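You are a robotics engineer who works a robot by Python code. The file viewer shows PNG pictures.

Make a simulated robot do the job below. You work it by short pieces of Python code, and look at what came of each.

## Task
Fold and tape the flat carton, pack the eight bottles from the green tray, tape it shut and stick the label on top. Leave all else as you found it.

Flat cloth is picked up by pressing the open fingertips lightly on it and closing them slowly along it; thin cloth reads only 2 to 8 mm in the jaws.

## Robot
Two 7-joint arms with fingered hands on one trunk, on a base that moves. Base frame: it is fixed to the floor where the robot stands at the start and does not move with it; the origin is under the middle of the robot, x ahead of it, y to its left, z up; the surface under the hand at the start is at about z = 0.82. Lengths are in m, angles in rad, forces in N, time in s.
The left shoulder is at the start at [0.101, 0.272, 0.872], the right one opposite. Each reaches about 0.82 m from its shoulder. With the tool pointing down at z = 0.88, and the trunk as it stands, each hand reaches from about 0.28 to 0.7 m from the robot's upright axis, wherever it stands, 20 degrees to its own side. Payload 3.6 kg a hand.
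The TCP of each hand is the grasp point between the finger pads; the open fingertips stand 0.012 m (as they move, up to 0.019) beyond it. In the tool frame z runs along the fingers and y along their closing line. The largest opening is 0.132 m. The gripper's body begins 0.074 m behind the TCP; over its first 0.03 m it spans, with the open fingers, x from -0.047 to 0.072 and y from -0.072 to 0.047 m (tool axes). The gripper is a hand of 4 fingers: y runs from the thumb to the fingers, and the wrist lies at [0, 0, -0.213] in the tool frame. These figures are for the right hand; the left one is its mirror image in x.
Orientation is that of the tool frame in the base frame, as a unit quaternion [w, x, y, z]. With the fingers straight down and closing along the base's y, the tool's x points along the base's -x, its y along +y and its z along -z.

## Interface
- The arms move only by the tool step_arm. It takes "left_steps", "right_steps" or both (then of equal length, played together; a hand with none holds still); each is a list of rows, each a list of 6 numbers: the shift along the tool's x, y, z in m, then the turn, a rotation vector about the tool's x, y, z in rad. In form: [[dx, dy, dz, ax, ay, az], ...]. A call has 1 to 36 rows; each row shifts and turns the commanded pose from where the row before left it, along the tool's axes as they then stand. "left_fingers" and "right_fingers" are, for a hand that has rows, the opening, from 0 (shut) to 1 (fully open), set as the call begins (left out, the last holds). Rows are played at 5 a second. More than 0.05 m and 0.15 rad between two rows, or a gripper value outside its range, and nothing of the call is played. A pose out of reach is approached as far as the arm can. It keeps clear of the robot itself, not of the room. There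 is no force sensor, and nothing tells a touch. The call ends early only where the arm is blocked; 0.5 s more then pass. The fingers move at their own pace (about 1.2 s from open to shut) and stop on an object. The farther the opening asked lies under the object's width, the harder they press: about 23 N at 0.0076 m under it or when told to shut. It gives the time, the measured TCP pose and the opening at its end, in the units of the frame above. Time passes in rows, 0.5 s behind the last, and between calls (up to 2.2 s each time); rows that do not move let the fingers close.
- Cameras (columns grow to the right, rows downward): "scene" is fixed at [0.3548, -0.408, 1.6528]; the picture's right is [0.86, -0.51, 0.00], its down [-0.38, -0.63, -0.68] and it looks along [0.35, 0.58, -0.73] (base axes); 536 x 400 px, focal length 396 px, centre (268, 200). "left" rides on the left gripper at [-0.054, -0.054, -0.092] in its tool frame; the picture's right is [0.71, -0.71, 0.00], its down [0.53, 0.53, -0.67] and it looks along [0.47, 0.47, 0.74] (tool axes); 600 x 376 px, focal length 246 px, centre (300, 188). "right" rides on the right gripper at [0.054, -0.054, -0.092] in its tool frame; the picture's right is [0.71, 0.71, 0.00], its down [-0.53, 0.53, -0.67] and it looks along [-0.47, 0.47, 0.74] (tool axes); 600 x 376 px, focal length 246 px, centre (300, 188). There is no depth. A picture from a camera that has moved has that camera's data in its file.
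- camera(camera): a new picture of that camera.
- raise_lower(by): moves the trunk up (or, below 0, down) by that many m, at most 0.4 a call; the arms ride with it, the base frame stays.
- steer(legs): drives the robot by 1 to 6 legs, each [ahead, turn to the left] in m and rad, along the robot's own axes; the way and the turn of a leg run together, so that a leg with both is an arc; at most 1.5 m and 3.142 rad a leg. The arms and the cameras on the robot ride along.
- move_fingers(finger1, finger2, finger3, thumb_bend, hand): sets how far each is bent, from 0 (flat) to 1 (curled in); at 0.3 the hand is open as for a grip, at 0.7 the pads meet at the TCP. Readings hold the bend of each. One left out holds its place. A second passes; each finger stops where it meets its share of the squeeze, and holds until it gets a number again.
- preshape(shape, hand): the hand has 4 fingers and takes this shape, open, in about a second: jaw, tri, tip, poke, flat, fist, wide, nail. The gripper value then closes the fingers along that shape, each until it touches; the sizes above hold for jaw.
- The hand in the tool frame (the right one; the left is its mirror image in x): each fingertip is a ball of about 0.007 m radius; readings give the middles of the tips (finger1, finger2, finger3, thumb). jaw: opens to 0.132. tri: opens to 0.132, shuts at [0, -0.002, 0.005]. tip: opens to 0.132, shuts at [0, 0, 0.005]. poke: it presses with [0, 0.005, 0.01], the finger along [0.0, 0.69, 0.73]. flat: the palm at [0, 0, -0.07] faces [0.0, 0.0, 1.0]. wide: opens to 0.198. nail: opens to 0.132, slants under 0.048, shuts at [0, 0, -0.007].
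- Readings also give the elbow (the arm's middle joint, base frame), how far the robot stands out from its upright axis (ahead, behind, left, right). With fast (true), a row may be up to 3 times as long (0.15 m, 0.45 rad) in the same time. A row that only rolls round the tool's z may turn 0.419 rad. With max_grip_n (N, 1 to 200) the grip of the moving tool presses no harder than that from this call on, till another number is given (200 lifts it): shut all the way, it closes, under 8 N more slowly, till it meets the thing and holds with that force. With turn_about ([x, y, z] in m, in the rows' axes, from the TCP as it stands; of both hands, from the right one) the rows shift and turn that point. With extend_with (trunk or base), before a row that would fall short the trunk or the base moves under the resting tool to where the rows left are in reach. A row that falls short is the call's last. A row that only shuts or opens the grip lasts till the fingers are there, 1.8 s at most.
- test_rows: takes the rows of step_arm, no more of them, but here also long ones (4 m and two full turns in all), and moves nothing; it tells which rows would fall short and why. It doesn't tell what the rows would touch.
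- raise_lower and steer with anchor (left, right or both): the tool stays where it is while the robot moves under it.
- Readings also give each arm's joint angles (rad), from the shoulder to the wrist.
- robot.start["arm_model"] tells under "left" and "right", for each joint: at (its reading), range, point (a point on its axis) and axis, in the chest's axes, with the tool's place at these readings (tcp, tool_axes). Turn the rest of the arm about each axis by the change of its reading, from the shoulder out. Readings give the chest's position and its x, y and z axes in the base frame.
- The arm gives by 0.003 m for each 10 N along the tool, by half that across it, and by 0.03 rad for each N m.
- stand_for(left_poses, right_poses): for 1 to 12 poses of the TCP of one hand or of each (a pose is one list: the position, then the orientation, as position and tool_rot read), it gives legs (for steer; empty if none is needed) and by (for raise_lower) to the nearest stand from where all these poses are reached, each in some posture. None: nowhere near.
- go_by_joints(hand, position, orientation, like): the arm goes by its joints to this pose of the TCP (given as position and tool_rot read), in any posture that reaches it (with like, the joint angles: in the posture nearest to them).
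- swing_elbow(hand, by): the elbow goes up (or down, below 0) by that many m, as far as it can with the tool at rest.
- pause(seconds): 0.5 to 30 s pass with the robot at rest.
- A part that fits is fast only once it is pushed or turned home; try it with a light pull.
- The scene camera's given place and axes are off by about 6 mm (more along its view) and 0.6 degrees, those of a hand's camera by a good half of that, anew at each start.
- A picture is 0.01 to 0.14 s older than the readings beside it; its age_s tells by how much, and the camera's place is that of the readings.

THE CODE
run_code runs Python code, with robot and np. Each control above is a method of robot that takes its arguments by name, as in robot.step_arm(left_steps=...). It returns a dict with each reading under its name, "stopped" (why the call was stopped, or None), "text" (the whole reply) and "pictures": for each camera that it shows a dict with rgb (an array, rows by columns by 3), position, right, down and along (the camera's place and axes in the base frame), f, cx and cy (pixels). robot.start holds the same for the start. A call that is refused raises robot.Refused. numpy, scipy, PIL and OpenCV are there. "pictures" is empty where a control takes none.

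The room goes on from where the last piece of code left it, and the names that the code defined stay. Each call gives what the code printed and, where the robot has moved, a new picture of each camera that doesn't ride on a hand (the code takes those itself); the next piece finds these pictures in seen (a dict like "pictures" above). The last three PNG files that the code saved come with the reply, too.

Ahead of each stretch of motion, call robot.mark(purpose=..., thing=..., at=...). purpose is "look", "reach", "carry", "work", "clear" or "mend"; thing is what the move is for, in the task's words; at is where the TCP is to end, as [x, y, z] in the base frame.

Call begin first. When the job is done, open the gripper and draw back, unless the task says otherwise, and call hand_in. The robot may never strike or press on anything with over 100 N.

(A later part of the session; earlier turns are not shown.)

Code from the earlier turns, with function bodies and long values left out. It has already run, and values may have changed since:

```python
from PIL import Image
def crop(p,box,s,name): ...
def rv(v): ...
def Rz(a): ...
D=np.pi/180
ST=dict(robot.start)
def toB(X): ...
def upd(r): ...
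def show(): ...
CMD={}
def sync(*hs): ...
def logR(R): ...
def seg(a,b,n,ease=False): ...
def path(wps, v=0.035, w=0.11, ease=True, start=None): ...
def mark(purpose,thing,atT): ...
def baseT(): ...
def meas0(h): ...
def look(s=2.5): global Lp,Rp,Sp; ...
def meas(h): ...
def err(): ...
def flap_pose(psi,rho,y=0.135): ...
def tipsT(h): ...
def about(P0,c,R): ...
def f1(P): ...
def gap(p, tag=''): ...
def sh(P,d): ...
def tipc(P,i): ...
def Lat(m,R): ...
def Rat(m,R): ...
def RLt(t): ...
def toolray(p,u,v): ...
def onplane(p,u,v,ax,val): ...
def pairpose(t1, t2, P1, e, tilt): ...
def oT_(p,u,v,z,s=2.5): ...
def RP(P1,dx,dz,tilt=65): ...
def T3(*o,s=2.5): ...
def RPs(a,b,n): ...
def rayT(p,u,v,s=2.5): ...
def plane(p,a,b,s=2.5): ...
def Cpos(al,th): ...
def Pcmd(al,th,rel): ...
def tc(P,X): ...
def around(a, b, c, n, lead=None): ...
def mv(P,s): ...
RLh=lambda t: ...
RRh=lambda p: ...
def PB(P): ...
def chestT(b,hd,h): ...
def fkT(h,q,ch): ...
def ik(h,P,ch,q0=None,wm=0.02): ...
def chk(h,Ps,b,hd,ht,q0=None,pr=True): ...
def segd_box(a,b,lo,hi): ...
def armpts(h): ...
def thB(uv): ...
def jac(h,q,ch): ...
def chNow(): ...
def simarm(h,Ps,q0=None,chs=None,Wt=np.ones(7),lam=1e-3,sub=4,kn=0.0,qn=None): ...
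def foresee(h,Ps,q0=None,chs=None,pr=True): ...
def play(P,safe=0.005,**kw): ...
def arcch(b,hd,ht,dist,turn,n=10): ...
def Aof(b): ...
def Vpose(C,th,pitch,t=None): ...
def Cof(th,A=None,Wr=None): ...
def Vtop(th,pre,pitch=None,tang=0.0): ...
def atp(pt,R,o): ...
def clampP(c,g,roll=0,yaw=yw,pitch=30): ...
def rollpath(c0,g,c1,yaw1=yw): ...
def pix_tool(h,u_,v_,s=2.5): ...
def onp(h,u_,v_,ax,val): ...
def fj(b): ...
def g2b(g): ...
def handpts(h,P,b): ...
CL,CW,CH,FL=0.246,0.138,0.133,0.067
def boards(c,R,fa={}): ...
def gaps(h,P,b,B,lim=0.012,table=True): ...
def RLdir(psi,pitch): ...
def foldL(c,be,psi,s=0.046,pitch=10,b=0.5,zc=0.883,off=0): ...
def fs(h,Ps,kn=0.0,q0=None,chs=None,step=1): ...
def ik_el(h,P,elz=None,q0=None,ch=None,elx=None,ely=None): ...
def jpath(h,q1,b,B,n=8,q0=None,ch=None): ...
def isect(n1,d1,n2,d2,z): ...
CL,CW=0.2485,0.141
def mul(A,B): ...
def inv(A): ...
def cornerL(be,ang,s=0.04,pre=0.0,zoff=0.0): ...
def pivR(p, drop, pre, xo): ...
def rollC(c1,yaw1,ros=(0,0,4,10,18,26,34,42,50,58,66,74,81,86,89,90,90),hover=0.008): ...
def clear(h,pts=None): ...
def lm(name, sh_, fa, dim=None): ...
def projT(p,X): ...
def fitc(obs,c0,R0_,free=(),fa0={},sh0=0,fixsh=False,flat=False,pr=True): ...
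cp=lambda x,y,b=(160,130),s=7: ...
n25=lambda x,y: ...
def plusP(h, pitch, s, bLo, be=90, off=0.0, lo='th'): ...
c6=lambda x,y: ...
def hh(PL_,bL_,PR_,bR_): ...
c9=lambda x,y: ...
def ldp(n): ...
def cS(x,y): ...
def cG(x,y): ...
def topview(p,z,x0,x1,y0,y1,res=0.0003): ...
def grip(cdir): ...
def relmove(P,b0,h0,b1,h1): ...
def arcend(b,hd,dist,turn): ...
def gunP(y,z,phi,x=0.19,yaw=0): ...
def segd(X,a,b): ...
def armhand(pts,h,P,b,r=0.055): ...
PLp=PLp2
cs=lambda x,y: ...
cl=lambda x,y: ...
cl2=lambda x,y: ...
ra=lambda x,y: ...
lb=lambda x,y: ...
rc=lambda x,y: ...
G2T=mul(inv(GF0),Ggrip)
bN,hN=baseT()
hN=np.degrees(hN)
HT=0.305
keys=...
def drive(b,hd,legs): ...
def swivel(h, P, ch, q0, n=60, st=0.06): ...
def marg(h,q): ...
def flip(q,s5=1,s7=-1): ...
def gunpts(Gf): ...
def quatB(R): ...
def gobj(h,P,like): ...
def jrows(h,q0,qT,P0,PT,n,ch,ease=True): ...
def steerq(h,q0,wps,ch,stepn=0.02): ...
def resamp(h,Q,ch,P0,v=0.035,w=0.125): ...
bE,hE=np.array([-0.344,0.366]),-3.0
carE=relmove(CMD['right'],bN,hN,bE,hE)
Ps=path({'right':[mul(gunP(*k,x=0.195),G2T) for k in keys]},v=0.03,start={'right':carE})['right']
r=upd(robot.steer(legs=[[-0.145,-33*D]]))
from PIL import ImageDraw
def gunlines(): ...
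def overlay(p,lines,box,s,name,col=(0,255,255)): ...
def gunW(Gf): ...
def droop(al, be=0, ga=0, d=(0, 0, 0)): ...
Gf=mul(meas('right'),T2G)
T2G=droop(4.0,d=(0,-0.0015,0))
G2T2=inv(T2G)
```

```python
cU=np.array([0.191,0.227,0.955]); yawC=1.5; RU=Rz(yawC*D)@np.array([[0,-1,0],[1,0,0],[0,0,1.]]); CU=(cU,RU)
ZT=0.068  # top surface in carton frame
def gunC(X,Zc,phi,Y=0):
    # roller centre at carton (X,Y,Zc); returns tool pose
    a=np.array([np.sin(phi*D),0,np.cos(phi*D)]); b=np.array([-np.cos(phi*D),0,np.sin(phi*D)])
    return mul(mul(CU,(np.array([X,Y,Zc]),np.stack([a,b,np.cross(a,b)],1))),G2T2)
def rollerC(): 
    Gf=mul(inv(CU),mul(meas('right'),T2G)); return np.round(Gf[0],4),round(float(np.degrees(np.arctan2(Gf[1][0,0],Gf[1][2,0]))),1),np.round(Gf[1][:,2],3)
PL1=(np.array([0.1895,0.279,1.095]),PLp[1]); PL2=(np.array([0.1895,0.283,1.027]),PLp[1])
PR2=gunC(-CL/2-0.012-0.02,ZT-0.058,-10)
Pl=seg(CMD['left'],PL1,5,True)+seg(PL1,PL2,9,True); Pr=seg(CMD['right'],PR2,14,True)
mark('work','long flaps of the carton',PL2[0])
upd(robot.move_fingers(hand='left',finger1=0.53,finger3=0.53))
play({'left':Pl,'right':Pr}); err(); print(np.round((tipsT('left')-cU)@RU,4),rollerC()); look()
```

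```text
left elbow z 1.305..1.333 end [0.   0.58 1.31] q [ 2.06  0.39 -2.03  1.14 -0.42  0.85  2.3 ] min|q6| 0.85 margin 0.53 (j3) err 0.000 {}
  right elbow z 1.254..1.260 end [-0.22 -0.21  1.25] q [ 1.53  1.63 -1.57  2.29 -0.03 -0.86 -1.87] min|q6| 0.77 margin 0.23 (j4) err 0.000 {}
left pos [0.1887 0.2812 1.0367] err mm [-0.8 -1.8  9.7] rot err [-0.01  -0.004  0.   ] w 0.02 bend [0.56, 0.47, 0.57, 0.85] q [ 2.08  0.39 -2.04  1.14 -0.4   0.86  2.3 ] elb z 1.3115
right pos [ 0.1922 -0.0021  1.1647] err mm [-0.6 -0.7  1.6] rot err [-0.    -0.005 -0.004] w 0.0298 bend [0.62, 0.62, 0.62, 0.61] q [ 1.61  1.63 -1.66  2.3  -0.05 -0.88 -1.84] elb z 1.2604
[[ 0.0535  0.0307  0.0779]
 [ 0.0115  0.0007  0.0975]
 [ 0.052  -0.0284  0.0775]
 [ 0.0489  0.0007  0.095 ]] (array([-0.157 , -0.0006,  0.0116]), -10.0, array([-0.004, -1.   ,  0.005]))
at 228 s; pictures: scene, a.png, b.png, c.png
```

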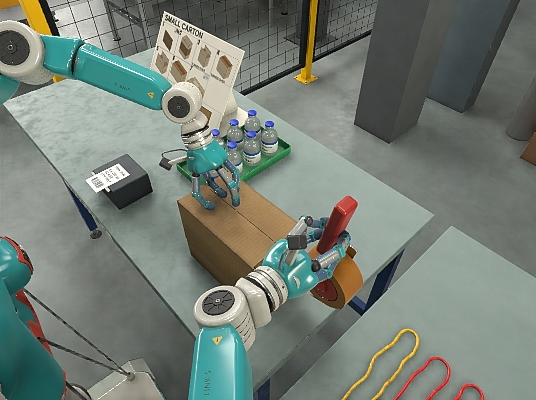

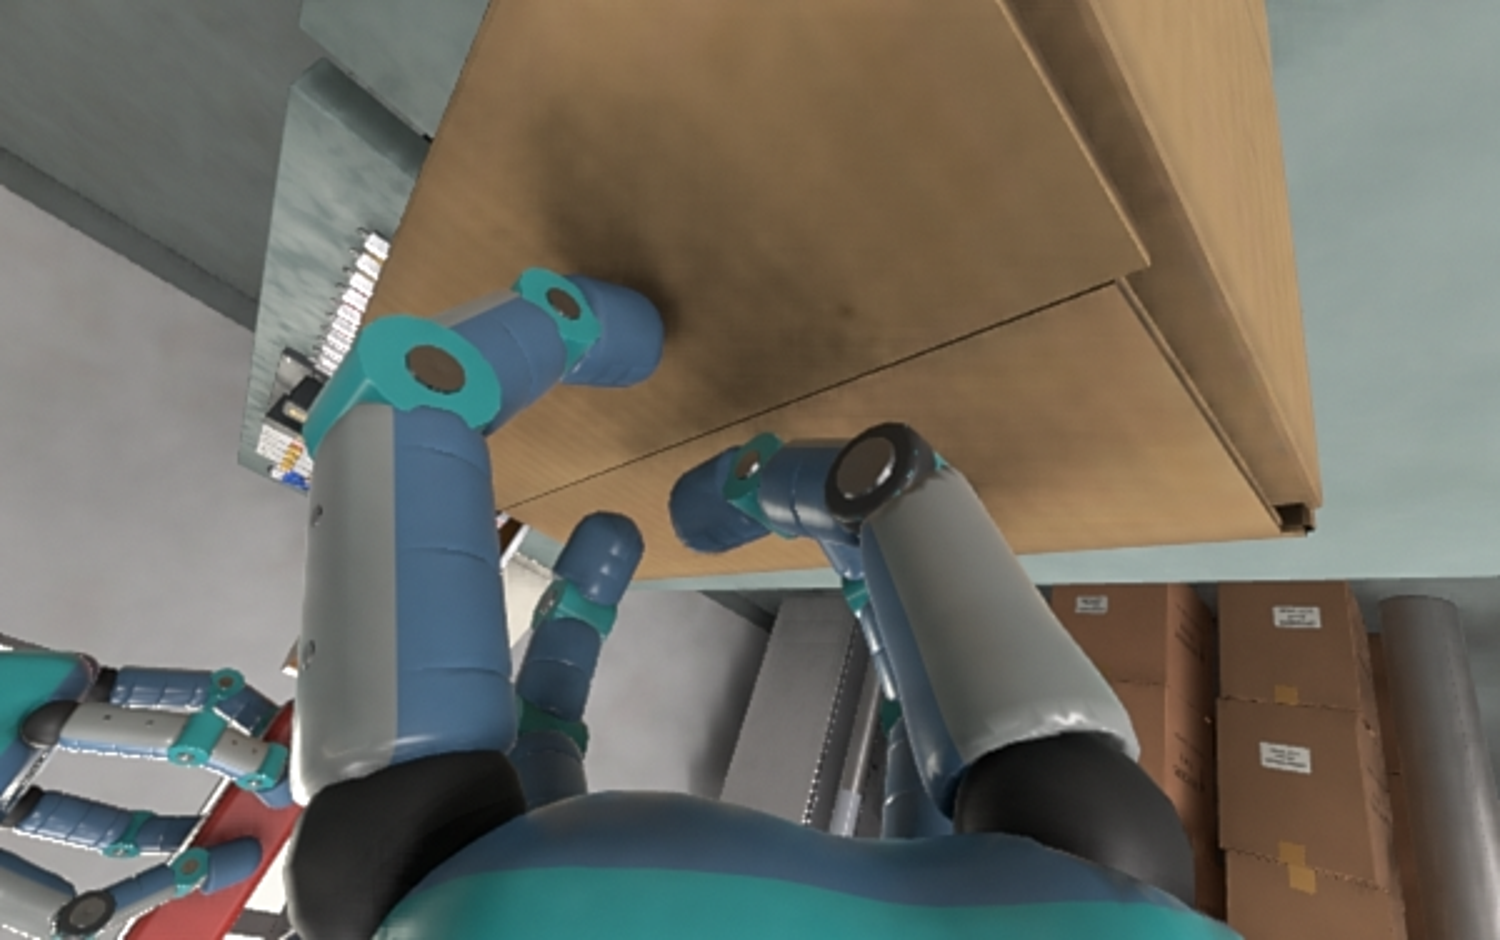

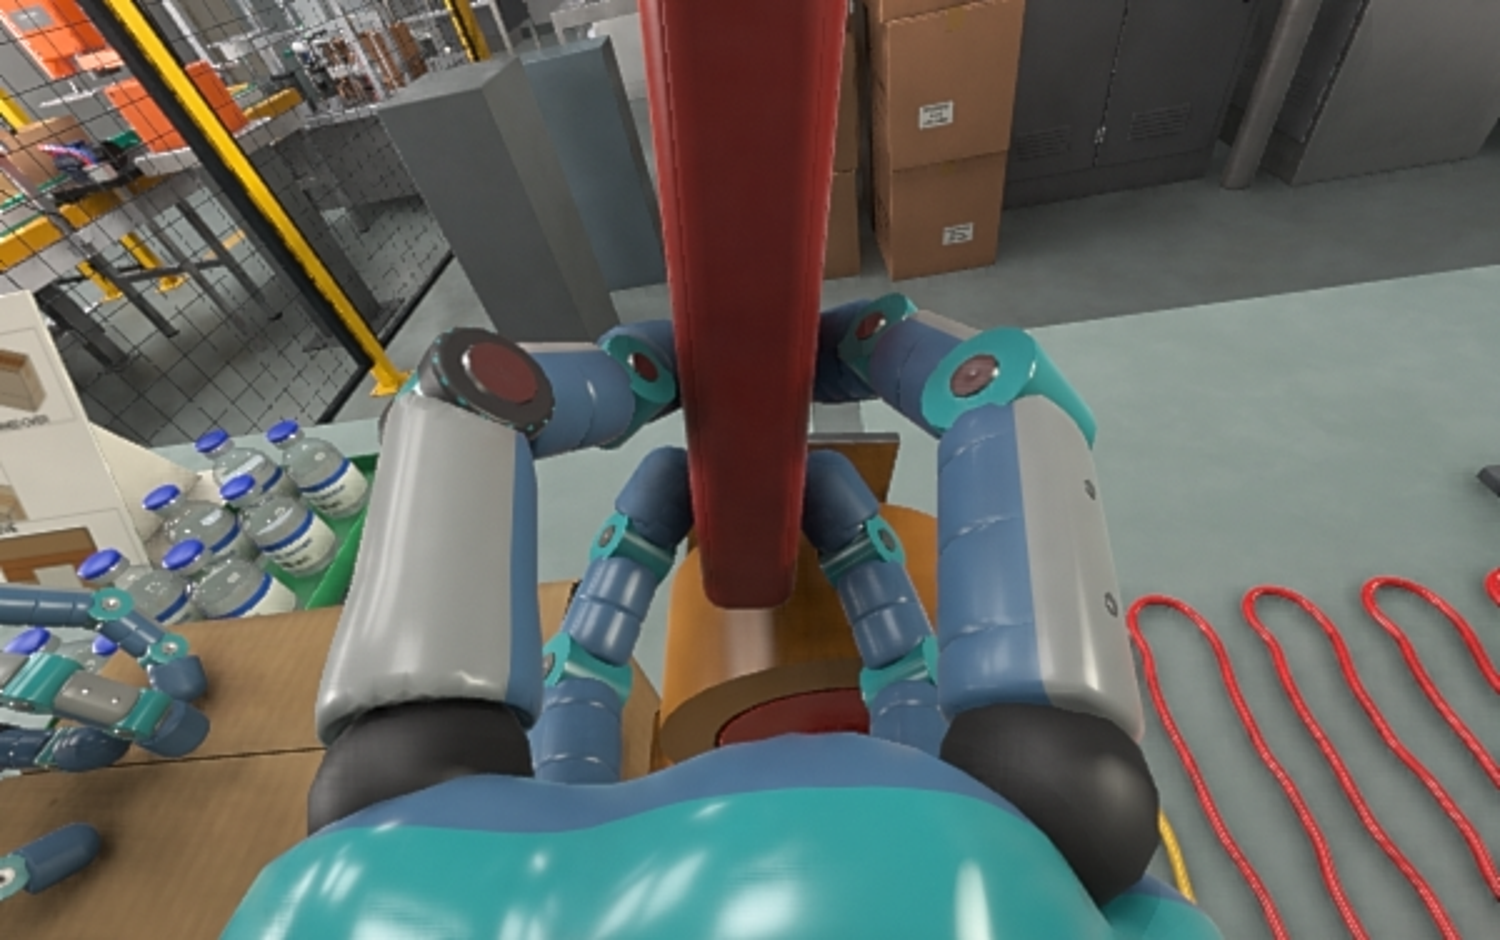

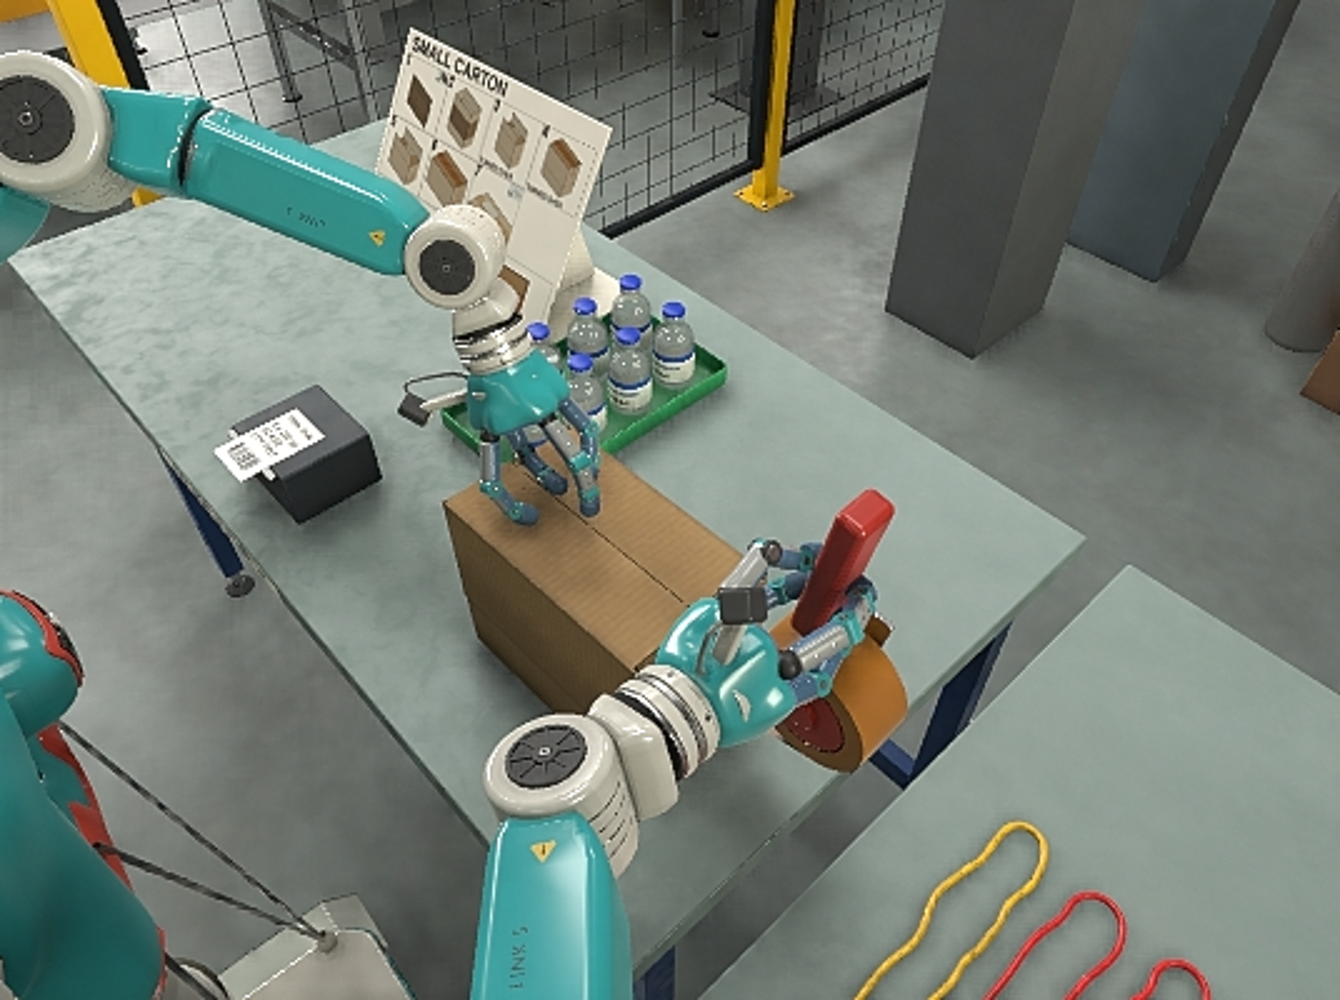

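```python
def cartonlines(CU,zt=None):
    c,R=CU; zt=ZT if zt is None else zt; Ls=[]
    for z in (zt-0.002,-CH/2): Ls.append(np.array([[sx*(CL/2+0.0005),sy*(CW/2+0.001),z] for sx,sy in ((1,1),(1,-1),(-1,-1),(-1,1),(1,1))]))
    for sx in (1,-1):
        for sy in (1,-1): Ls.append(np.array([[sx*CL/2,sy*CW/2,zt-0.002],[sx*CL/2,sy*CW/2,-CH/2]]))
    Ls.append(np.array([[-0.118,0,zt+0.002],[0.118,0,zt+0.002]]))
    return [c+np.vstack([np.linspace(a,b,6) for a,b in zip(L,L[1:])])@R.T for L in Ls]
def ovl(s=2.5):
    W=cartonlines(CU)+(gunW(mul(meas('right'),T2G)) if HOLD else [])
    W=[L[i:i+2] for L in W for i in range(len(L)-1)]
    overlay(Lp,W,(0,0,600,376),s,'a.png'); overlay(Rp,W,(0,0,600,376),s,'b.png'); overlay(Sp,W,(140,140,400,340),5,'c.png')
HOLD=True; ovl()
print([np.round((oT_(Lp,*p,1.025)-cU)@RU,4) for p in [(1150,265),(1118,282),(502,511),(1322,503),(1090,0)]])
print([np.round((oT_(Rp,*p,1.024)-cU)@RU,4) for p in [(0,774),(322,748),(578,582),(170,622)]])
```

```text
[array([0.1207, 0.001 , 0.07  ]), array([0.1169, 0.0003, 0.07  ]), array([-0.115 ,  0.0017,  0.07  ]), array([ 0.1242, -0.0569,  0.07  ]), array([0.1269, 0.0314, 0.07  ])]
[array([ 0.1243, -0.0028,  0.069 ]), array([-0.0305, -0.0027,  0.069 ]), array([-0.1252, -0.07  ,  0.069 ]), array([ 0.093 , -0.0734,  0.069 ])]
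at 228 s; pictures: a.png, b.png, c.png
```

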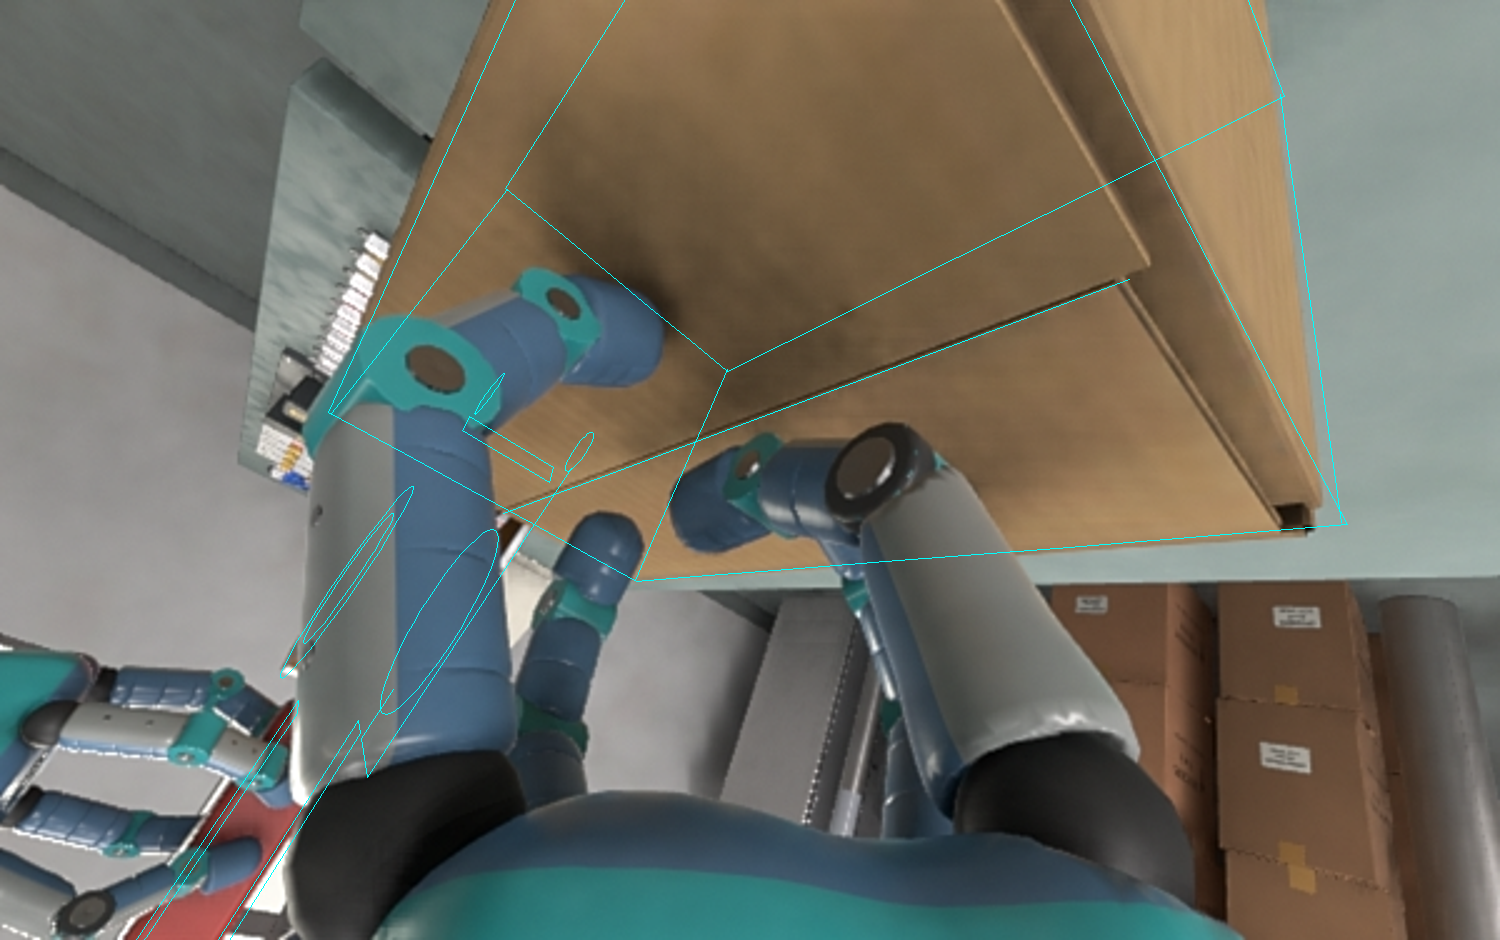

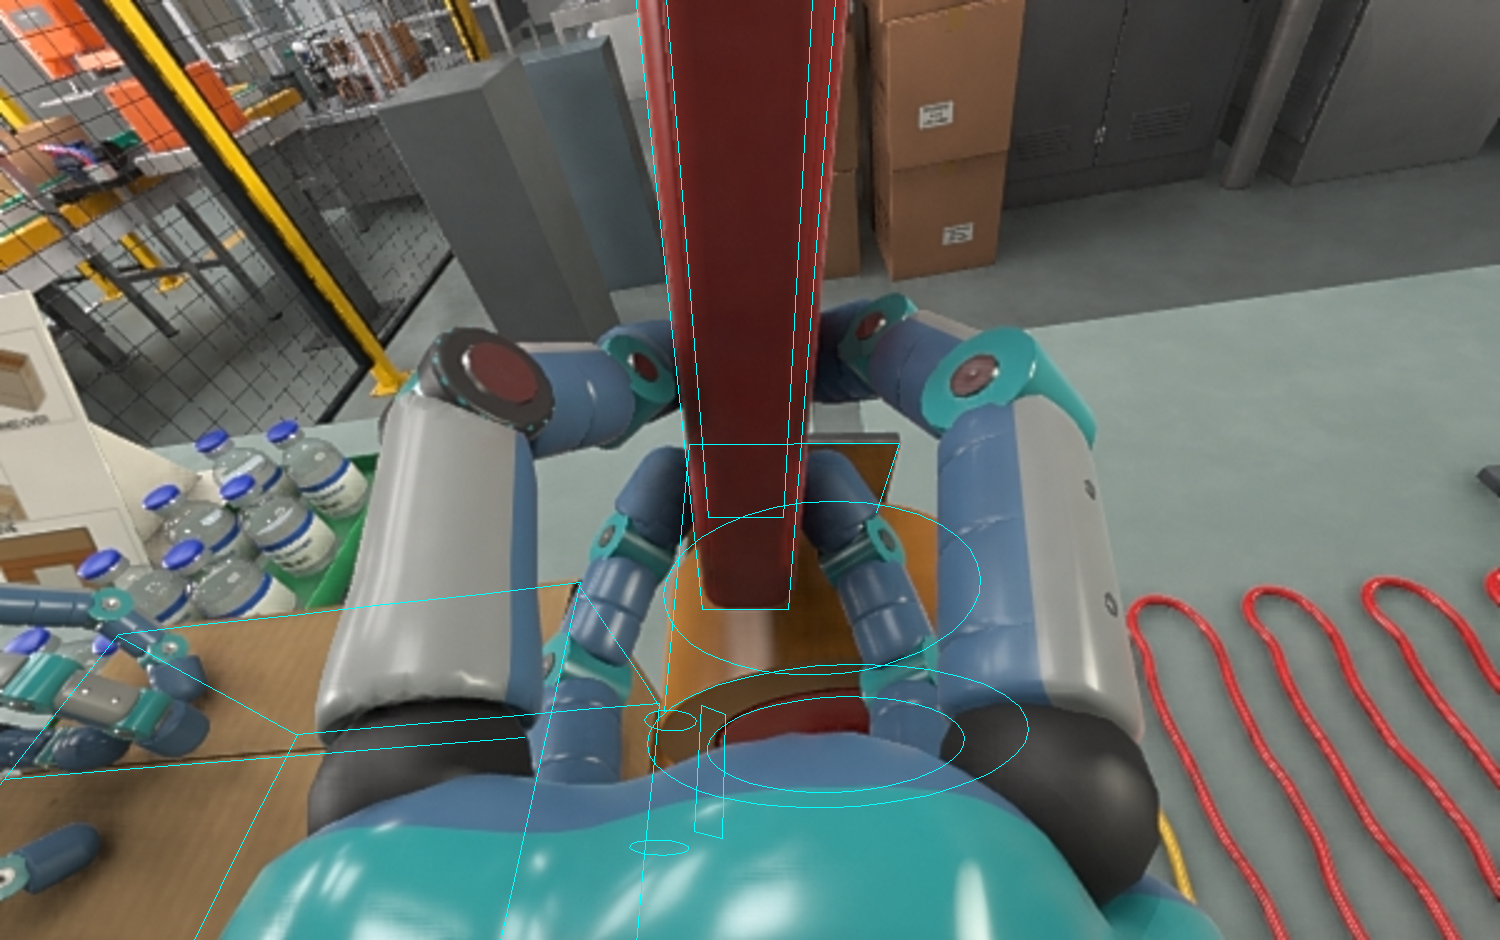

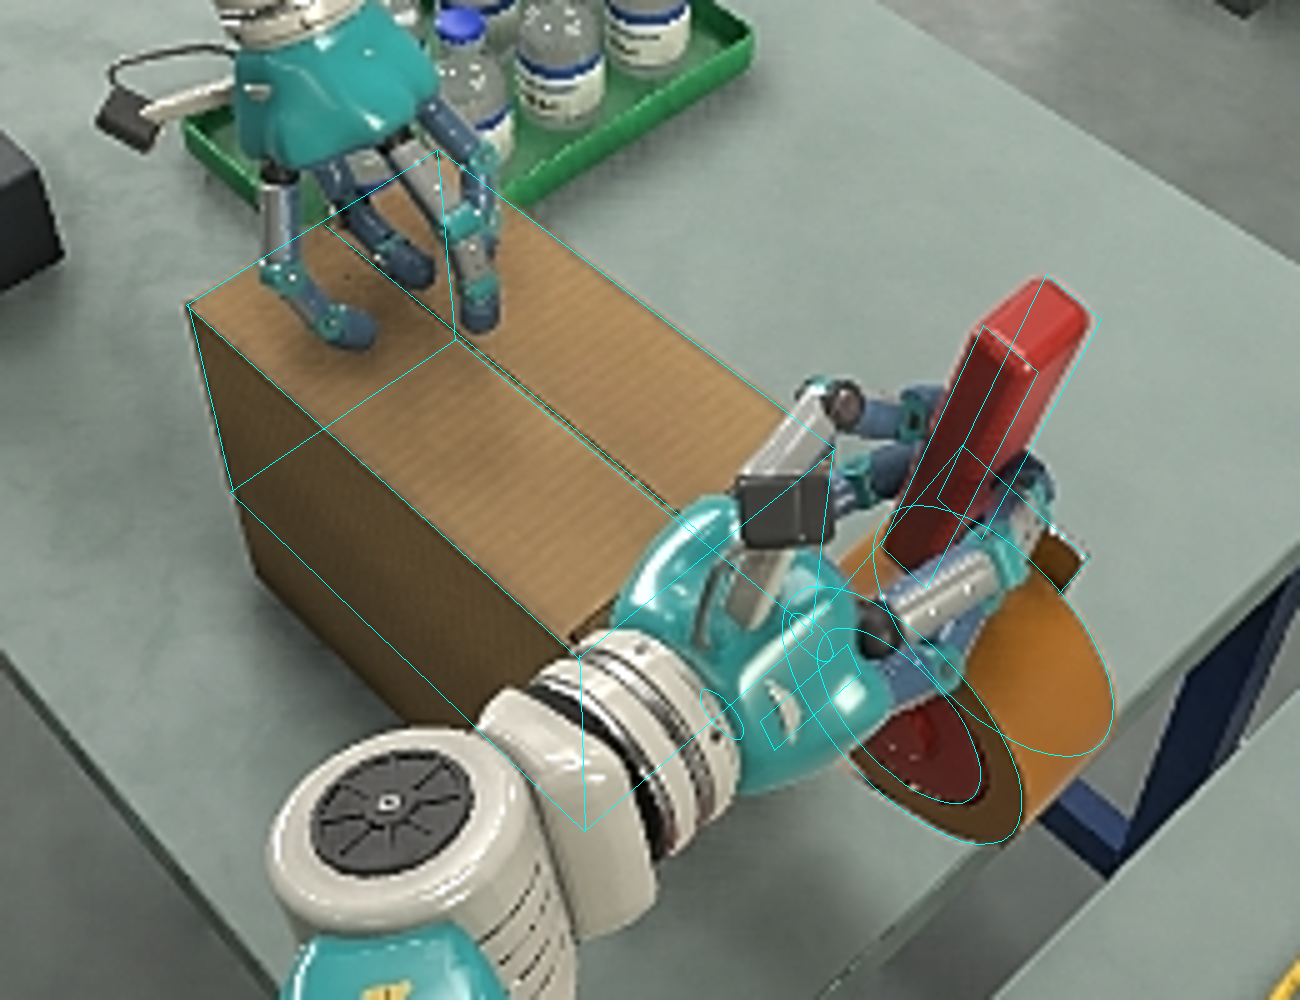

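```python
def gerr():
    m=mul(inv(CU),mul(meas('right'),T2G)); c=mul(inv(CU),mul(CMD['right'],T2G))
    print('roller',rollerC(),'cmd',np.round(c[0],4),'defl mm',np.round((m[0]-c[0])*1000,1),'rot',np.round(logR(m[1]@c[1].T),3),'bend',ST['right_bend'],'q',np.round(ST['right_joint angles'],2))
    print('left tips',np.round((tipsT('left')-cU)@RU,4)[[0,2]].tolist(),'defl',np.round((meas('left')[0]-CMD['left'][0])@RU*1000,1))
P=gunC(-0.124,ZT-0.058,-10,Y=-0.001)
mark('work','tape',P[0])
play({'right':seg(CMD['right'],P,5,True)}); gerr(); look(); ovl()
```

```text
right elbow z 1.258..1.260 end [-0.19 -0.19  1.26] q [ 1.6   1.54 -1.62  2.31 -0.   -0.98 -1.87] min|q6| 0.88 margin 0.20 (j4) err 0.000 {}
roller (array([-0.1297, -0.    ,  0.01  ]), -8.8, array([-0.004, -1.   , -0.001])) cmd [-0.124 -0.001  0.01 ] defl mm [-5.7  1.  -0. ] rot [ 0.001  0.021 -0.004] bend [0.62, 0.62, 0.62, 0.61] q [ 1.63  1.55 -1.64  2.33  0.   -0.99 -1.88]
left tips [[0.0544, 0.0307, 0.0772], [0.0529, -0.0284, 0.0768]] defl [-0.8  0.9  9. ]
at 230 s; pictures: scene, a.png, b.png, c.png
```

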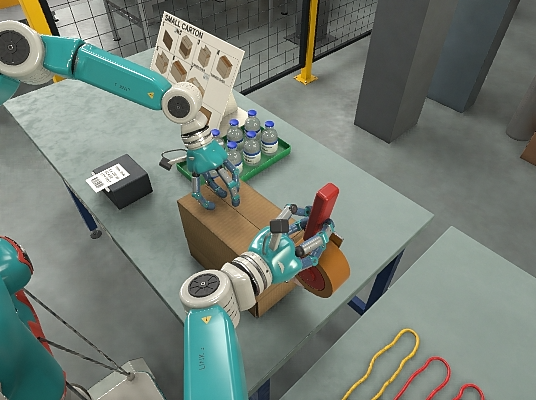

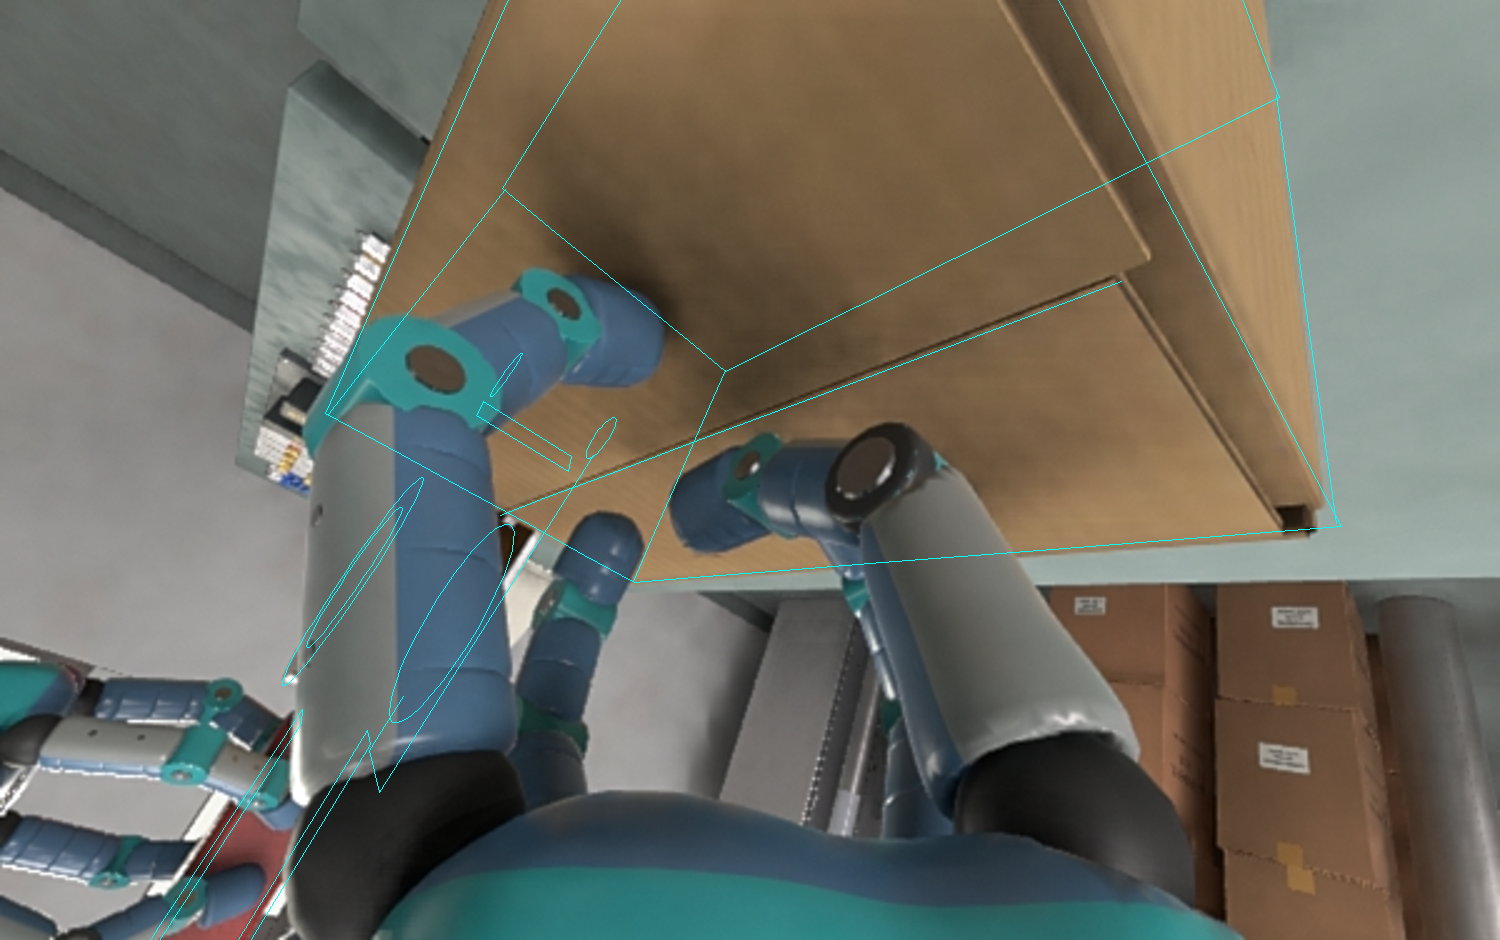

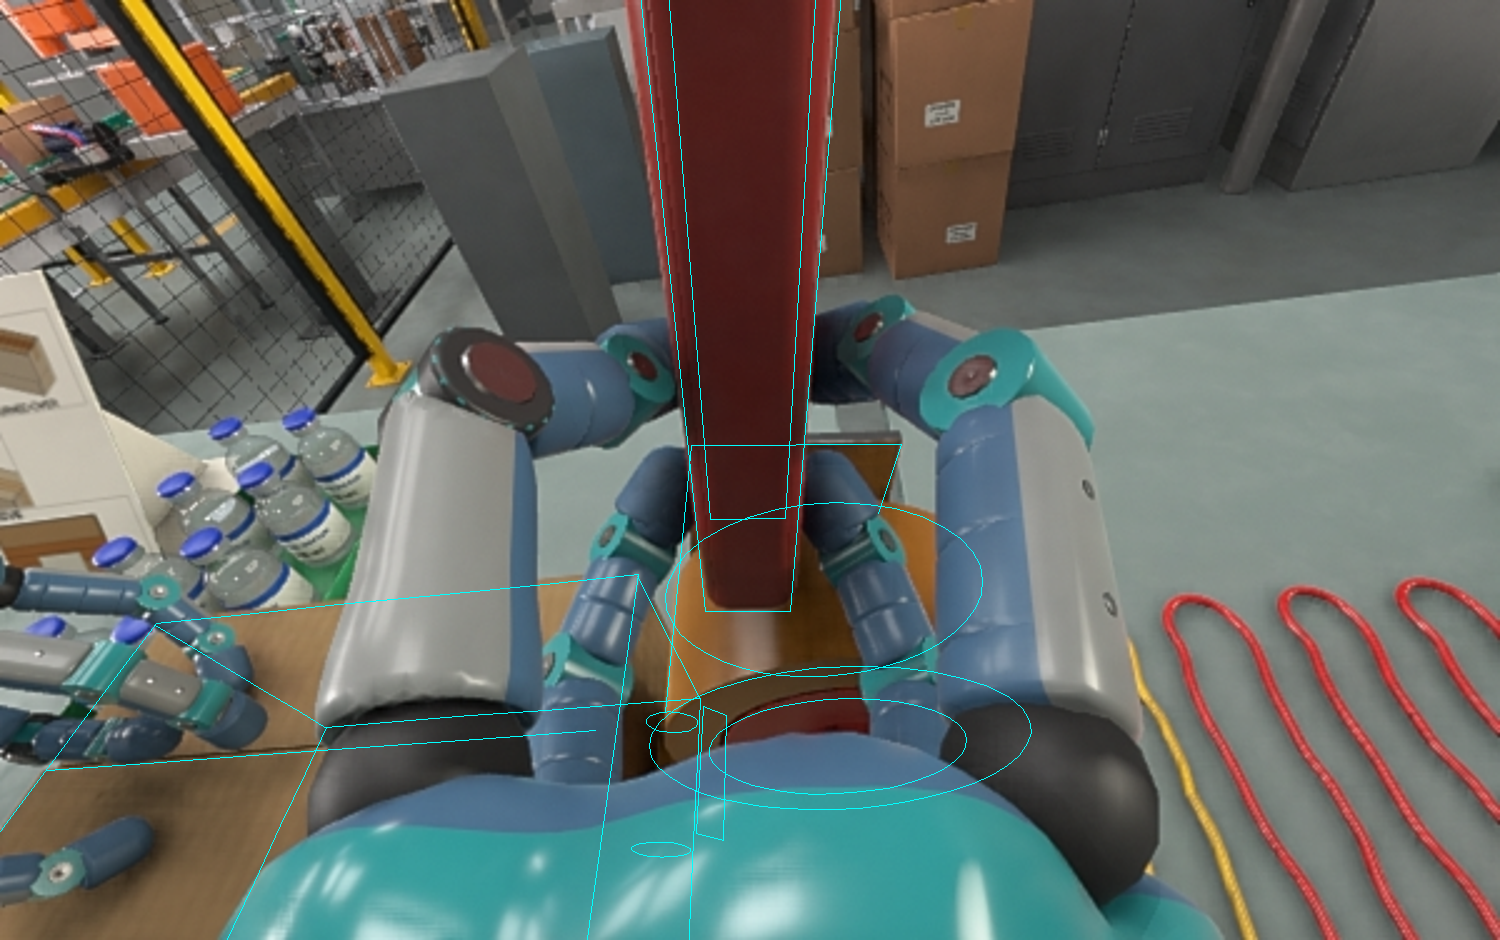

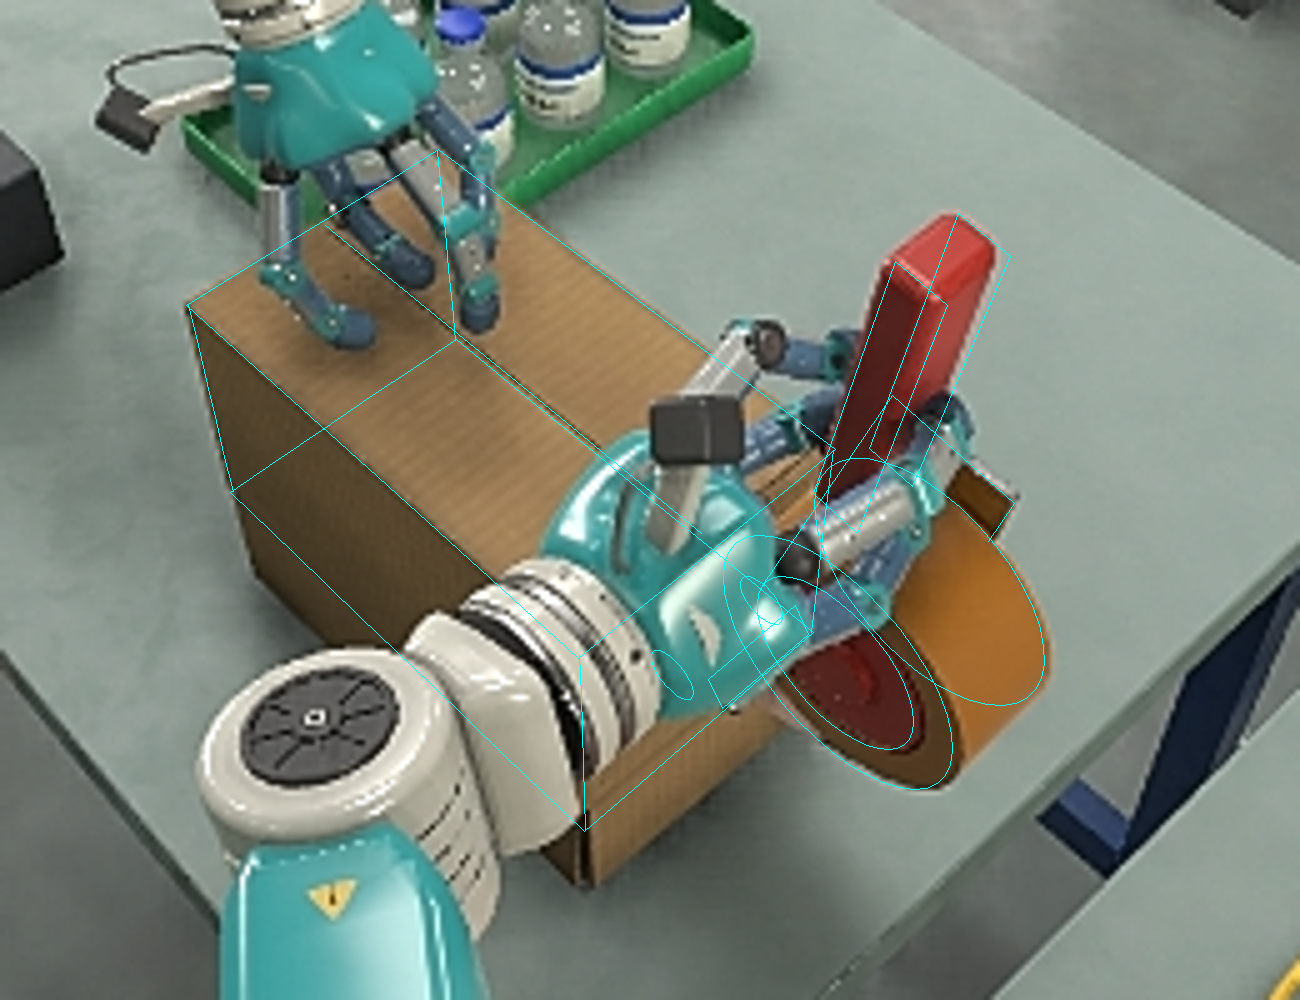

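```python
P1=gunC(-0.119,ZT-0.058,-10,Y=-0.001); P2=gunC(-0.119,ZT-0.006,-10,Y=-0.001)
mark('work','tape',P2[0])
play({'right':[P1,P1]+seg(P1,P2,7,True)}); gerr(); look(); crop(Sp,(230,190,370,330),8,'c.png')
```

```text
right elbow z 1.259..1.276 end [-0.2  -0.19  1.28] q [ 1.71  1.57 -1.55  2.3   0.21 -0.95 -2.  ] min|q6| 0.95 margin 0.20 (j4) err 0.000 {}
roller (array([-0.1273, -0.0004,  0.0594]), -8.4, array([-0.006, -1.   , -0.003])) cmd [-0.119 -0.001  0.062] defl mm [-8.3  0.6 -2.6] rot [ 0.003  0.029 -0.006] bend [0.62, 0.61, 0.62, 0.61] q [ 1.75  1.58 -1.6   2.3   0.22 -0.95 -2.02]
left tips [[0.0552, 0.0296, 0.0768], [0.0538, -0.0295, 0.0765]] defl [ 0.  -0.2  8.6]
at 232 s; pictures: scene, a.png, b.png, c.png
```

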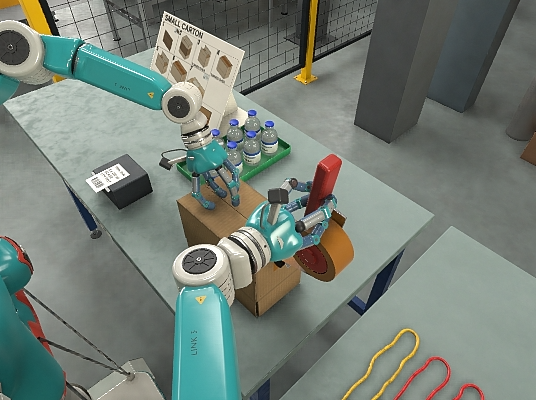

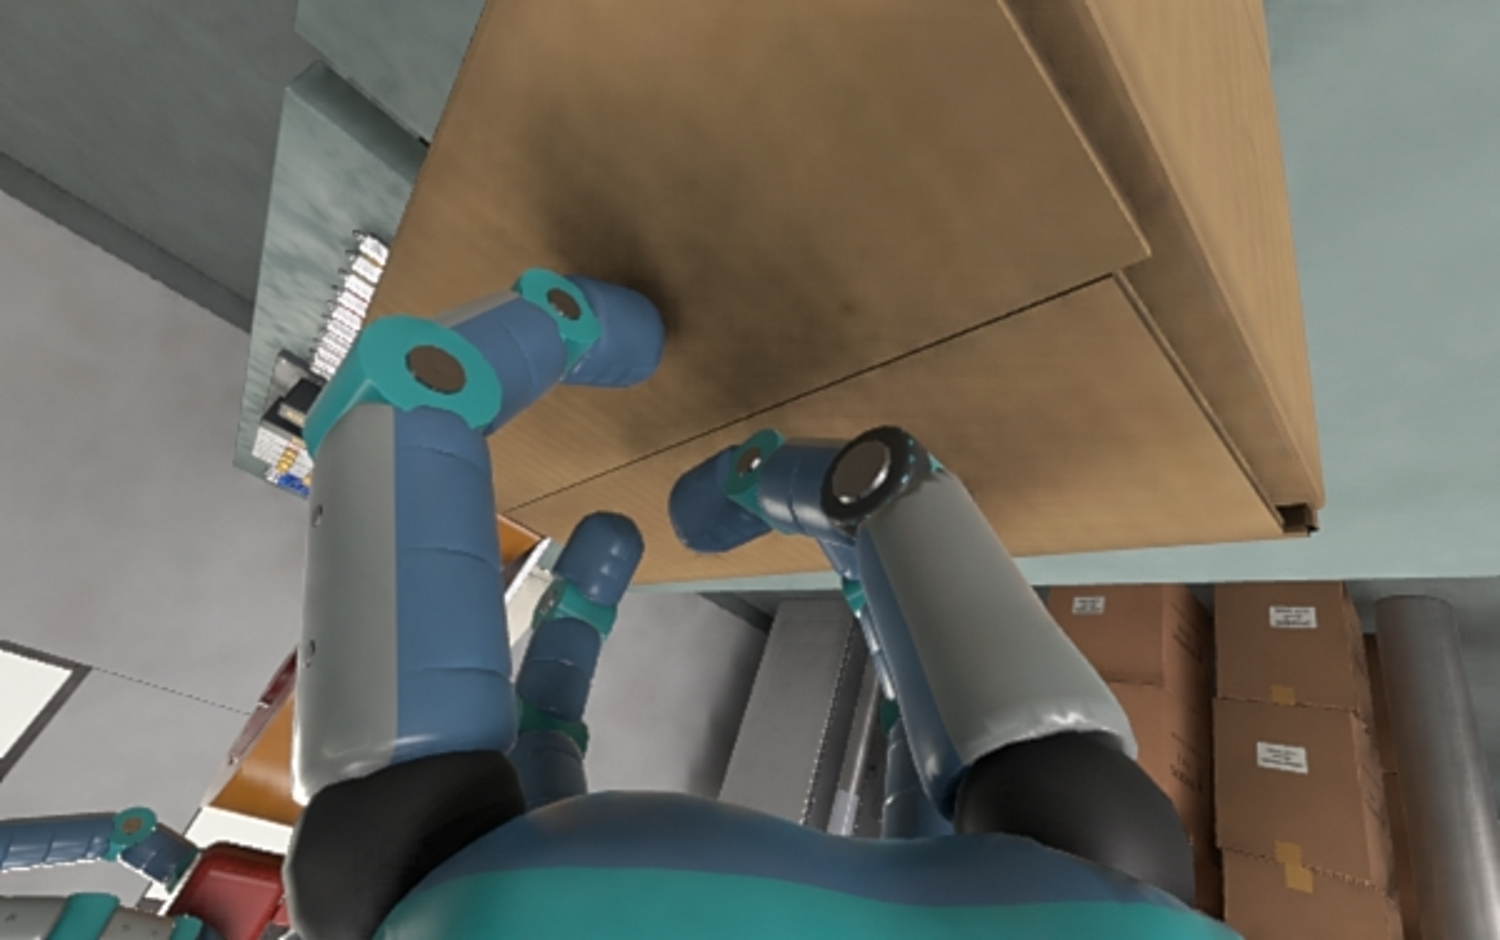

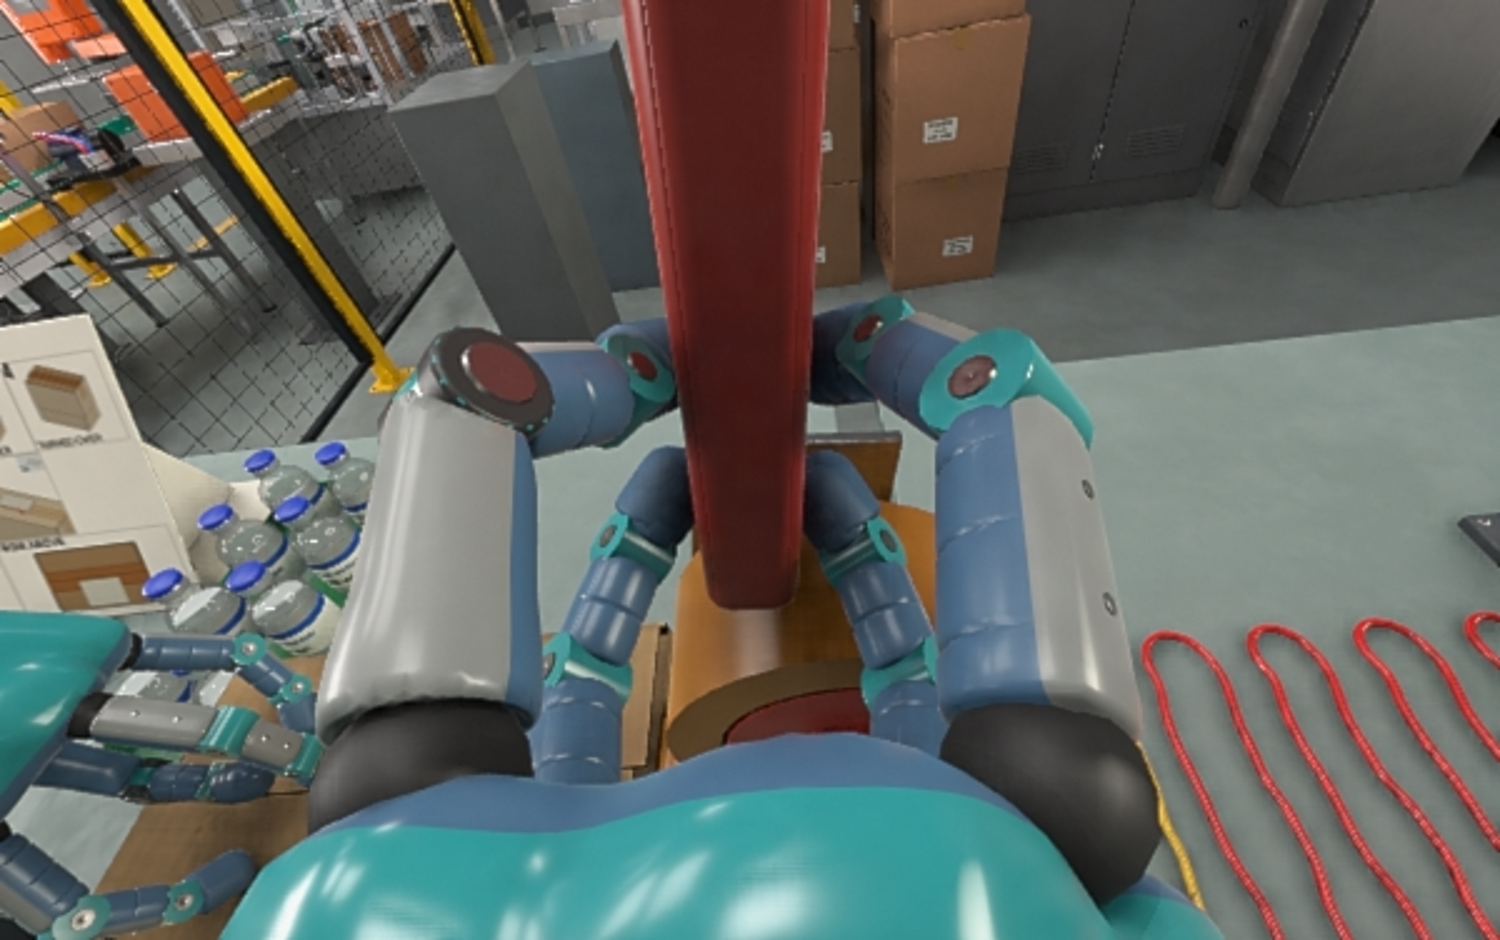

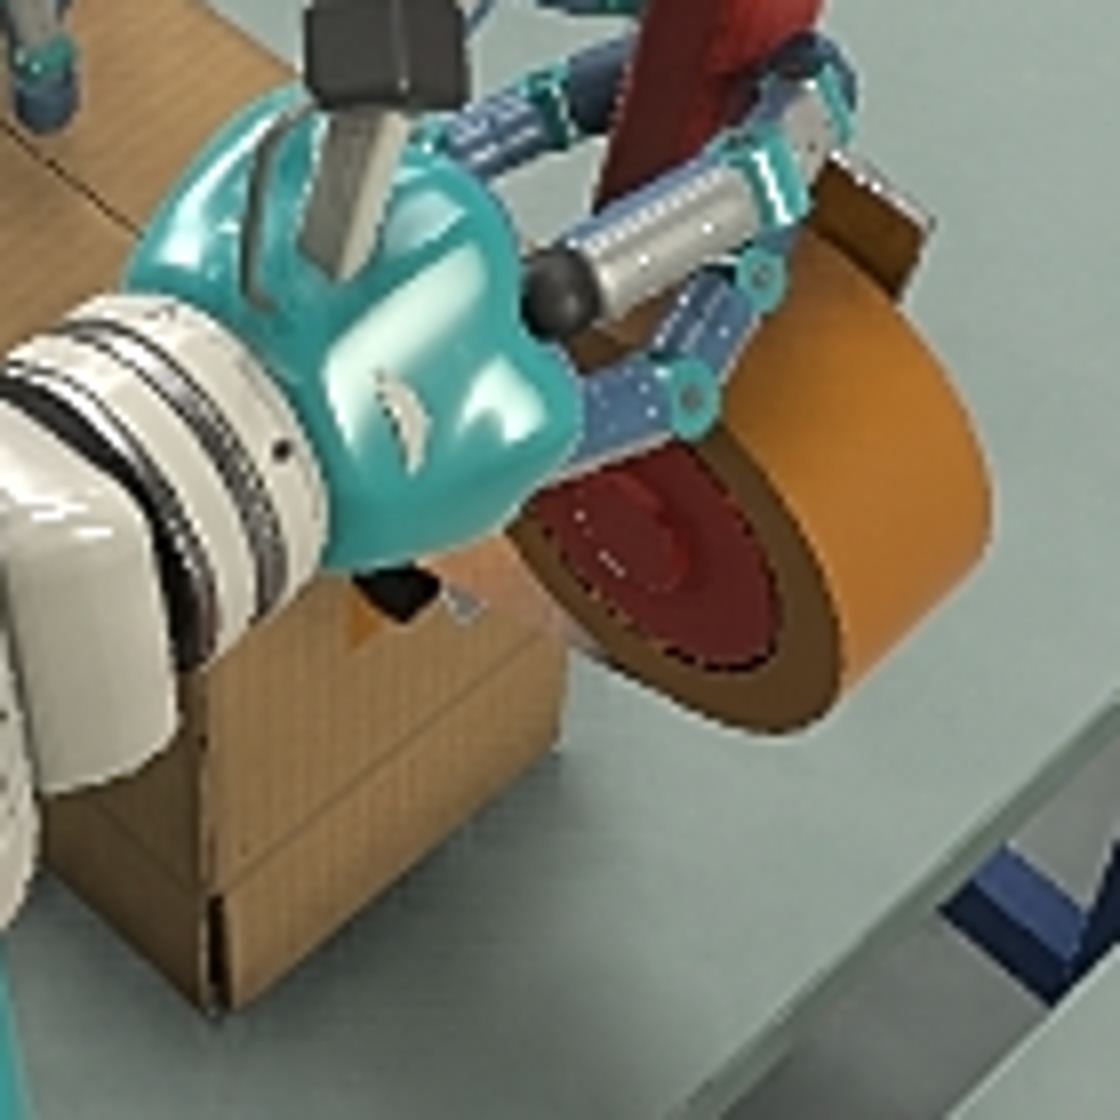

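```python
def onC(p,u,v,ax,val):
    o,d=rayT(p,u,v,1); o=(o-cU)@RU; d=d@RU; return np.round(o+d*(val-o[ax])/d[ax],4)
print(onC(Sp,230+350/8,190+652/8,0,-0.1235),onC(Sp,230+205/8,190+895/8,0,-0.1235),onC(Sp,230+565/8,190+625/8,0,-0.1235))
W=cartonlines(CU)+gunW(mul(meas('right'),T2G))+[cU+np.array([[-0.124,0.024,0.066],[-0.124,0.024,0.01],[-0.124,-0.024,0.01],[-0.124,-0.024,0.066]])@RU.T]
overlay(Sp,W,(255,245,315,295),20,'a.png'); crop(Sp,(255,245,315,295),20,'b.png')
```

```text
[-0.1235  0.0219  0.0117] [-0.1235  0.0734 -0.0467] [-0.1235 -0.0661 -0.069 ]
at 232 s; pictures: a.png, b.png
```

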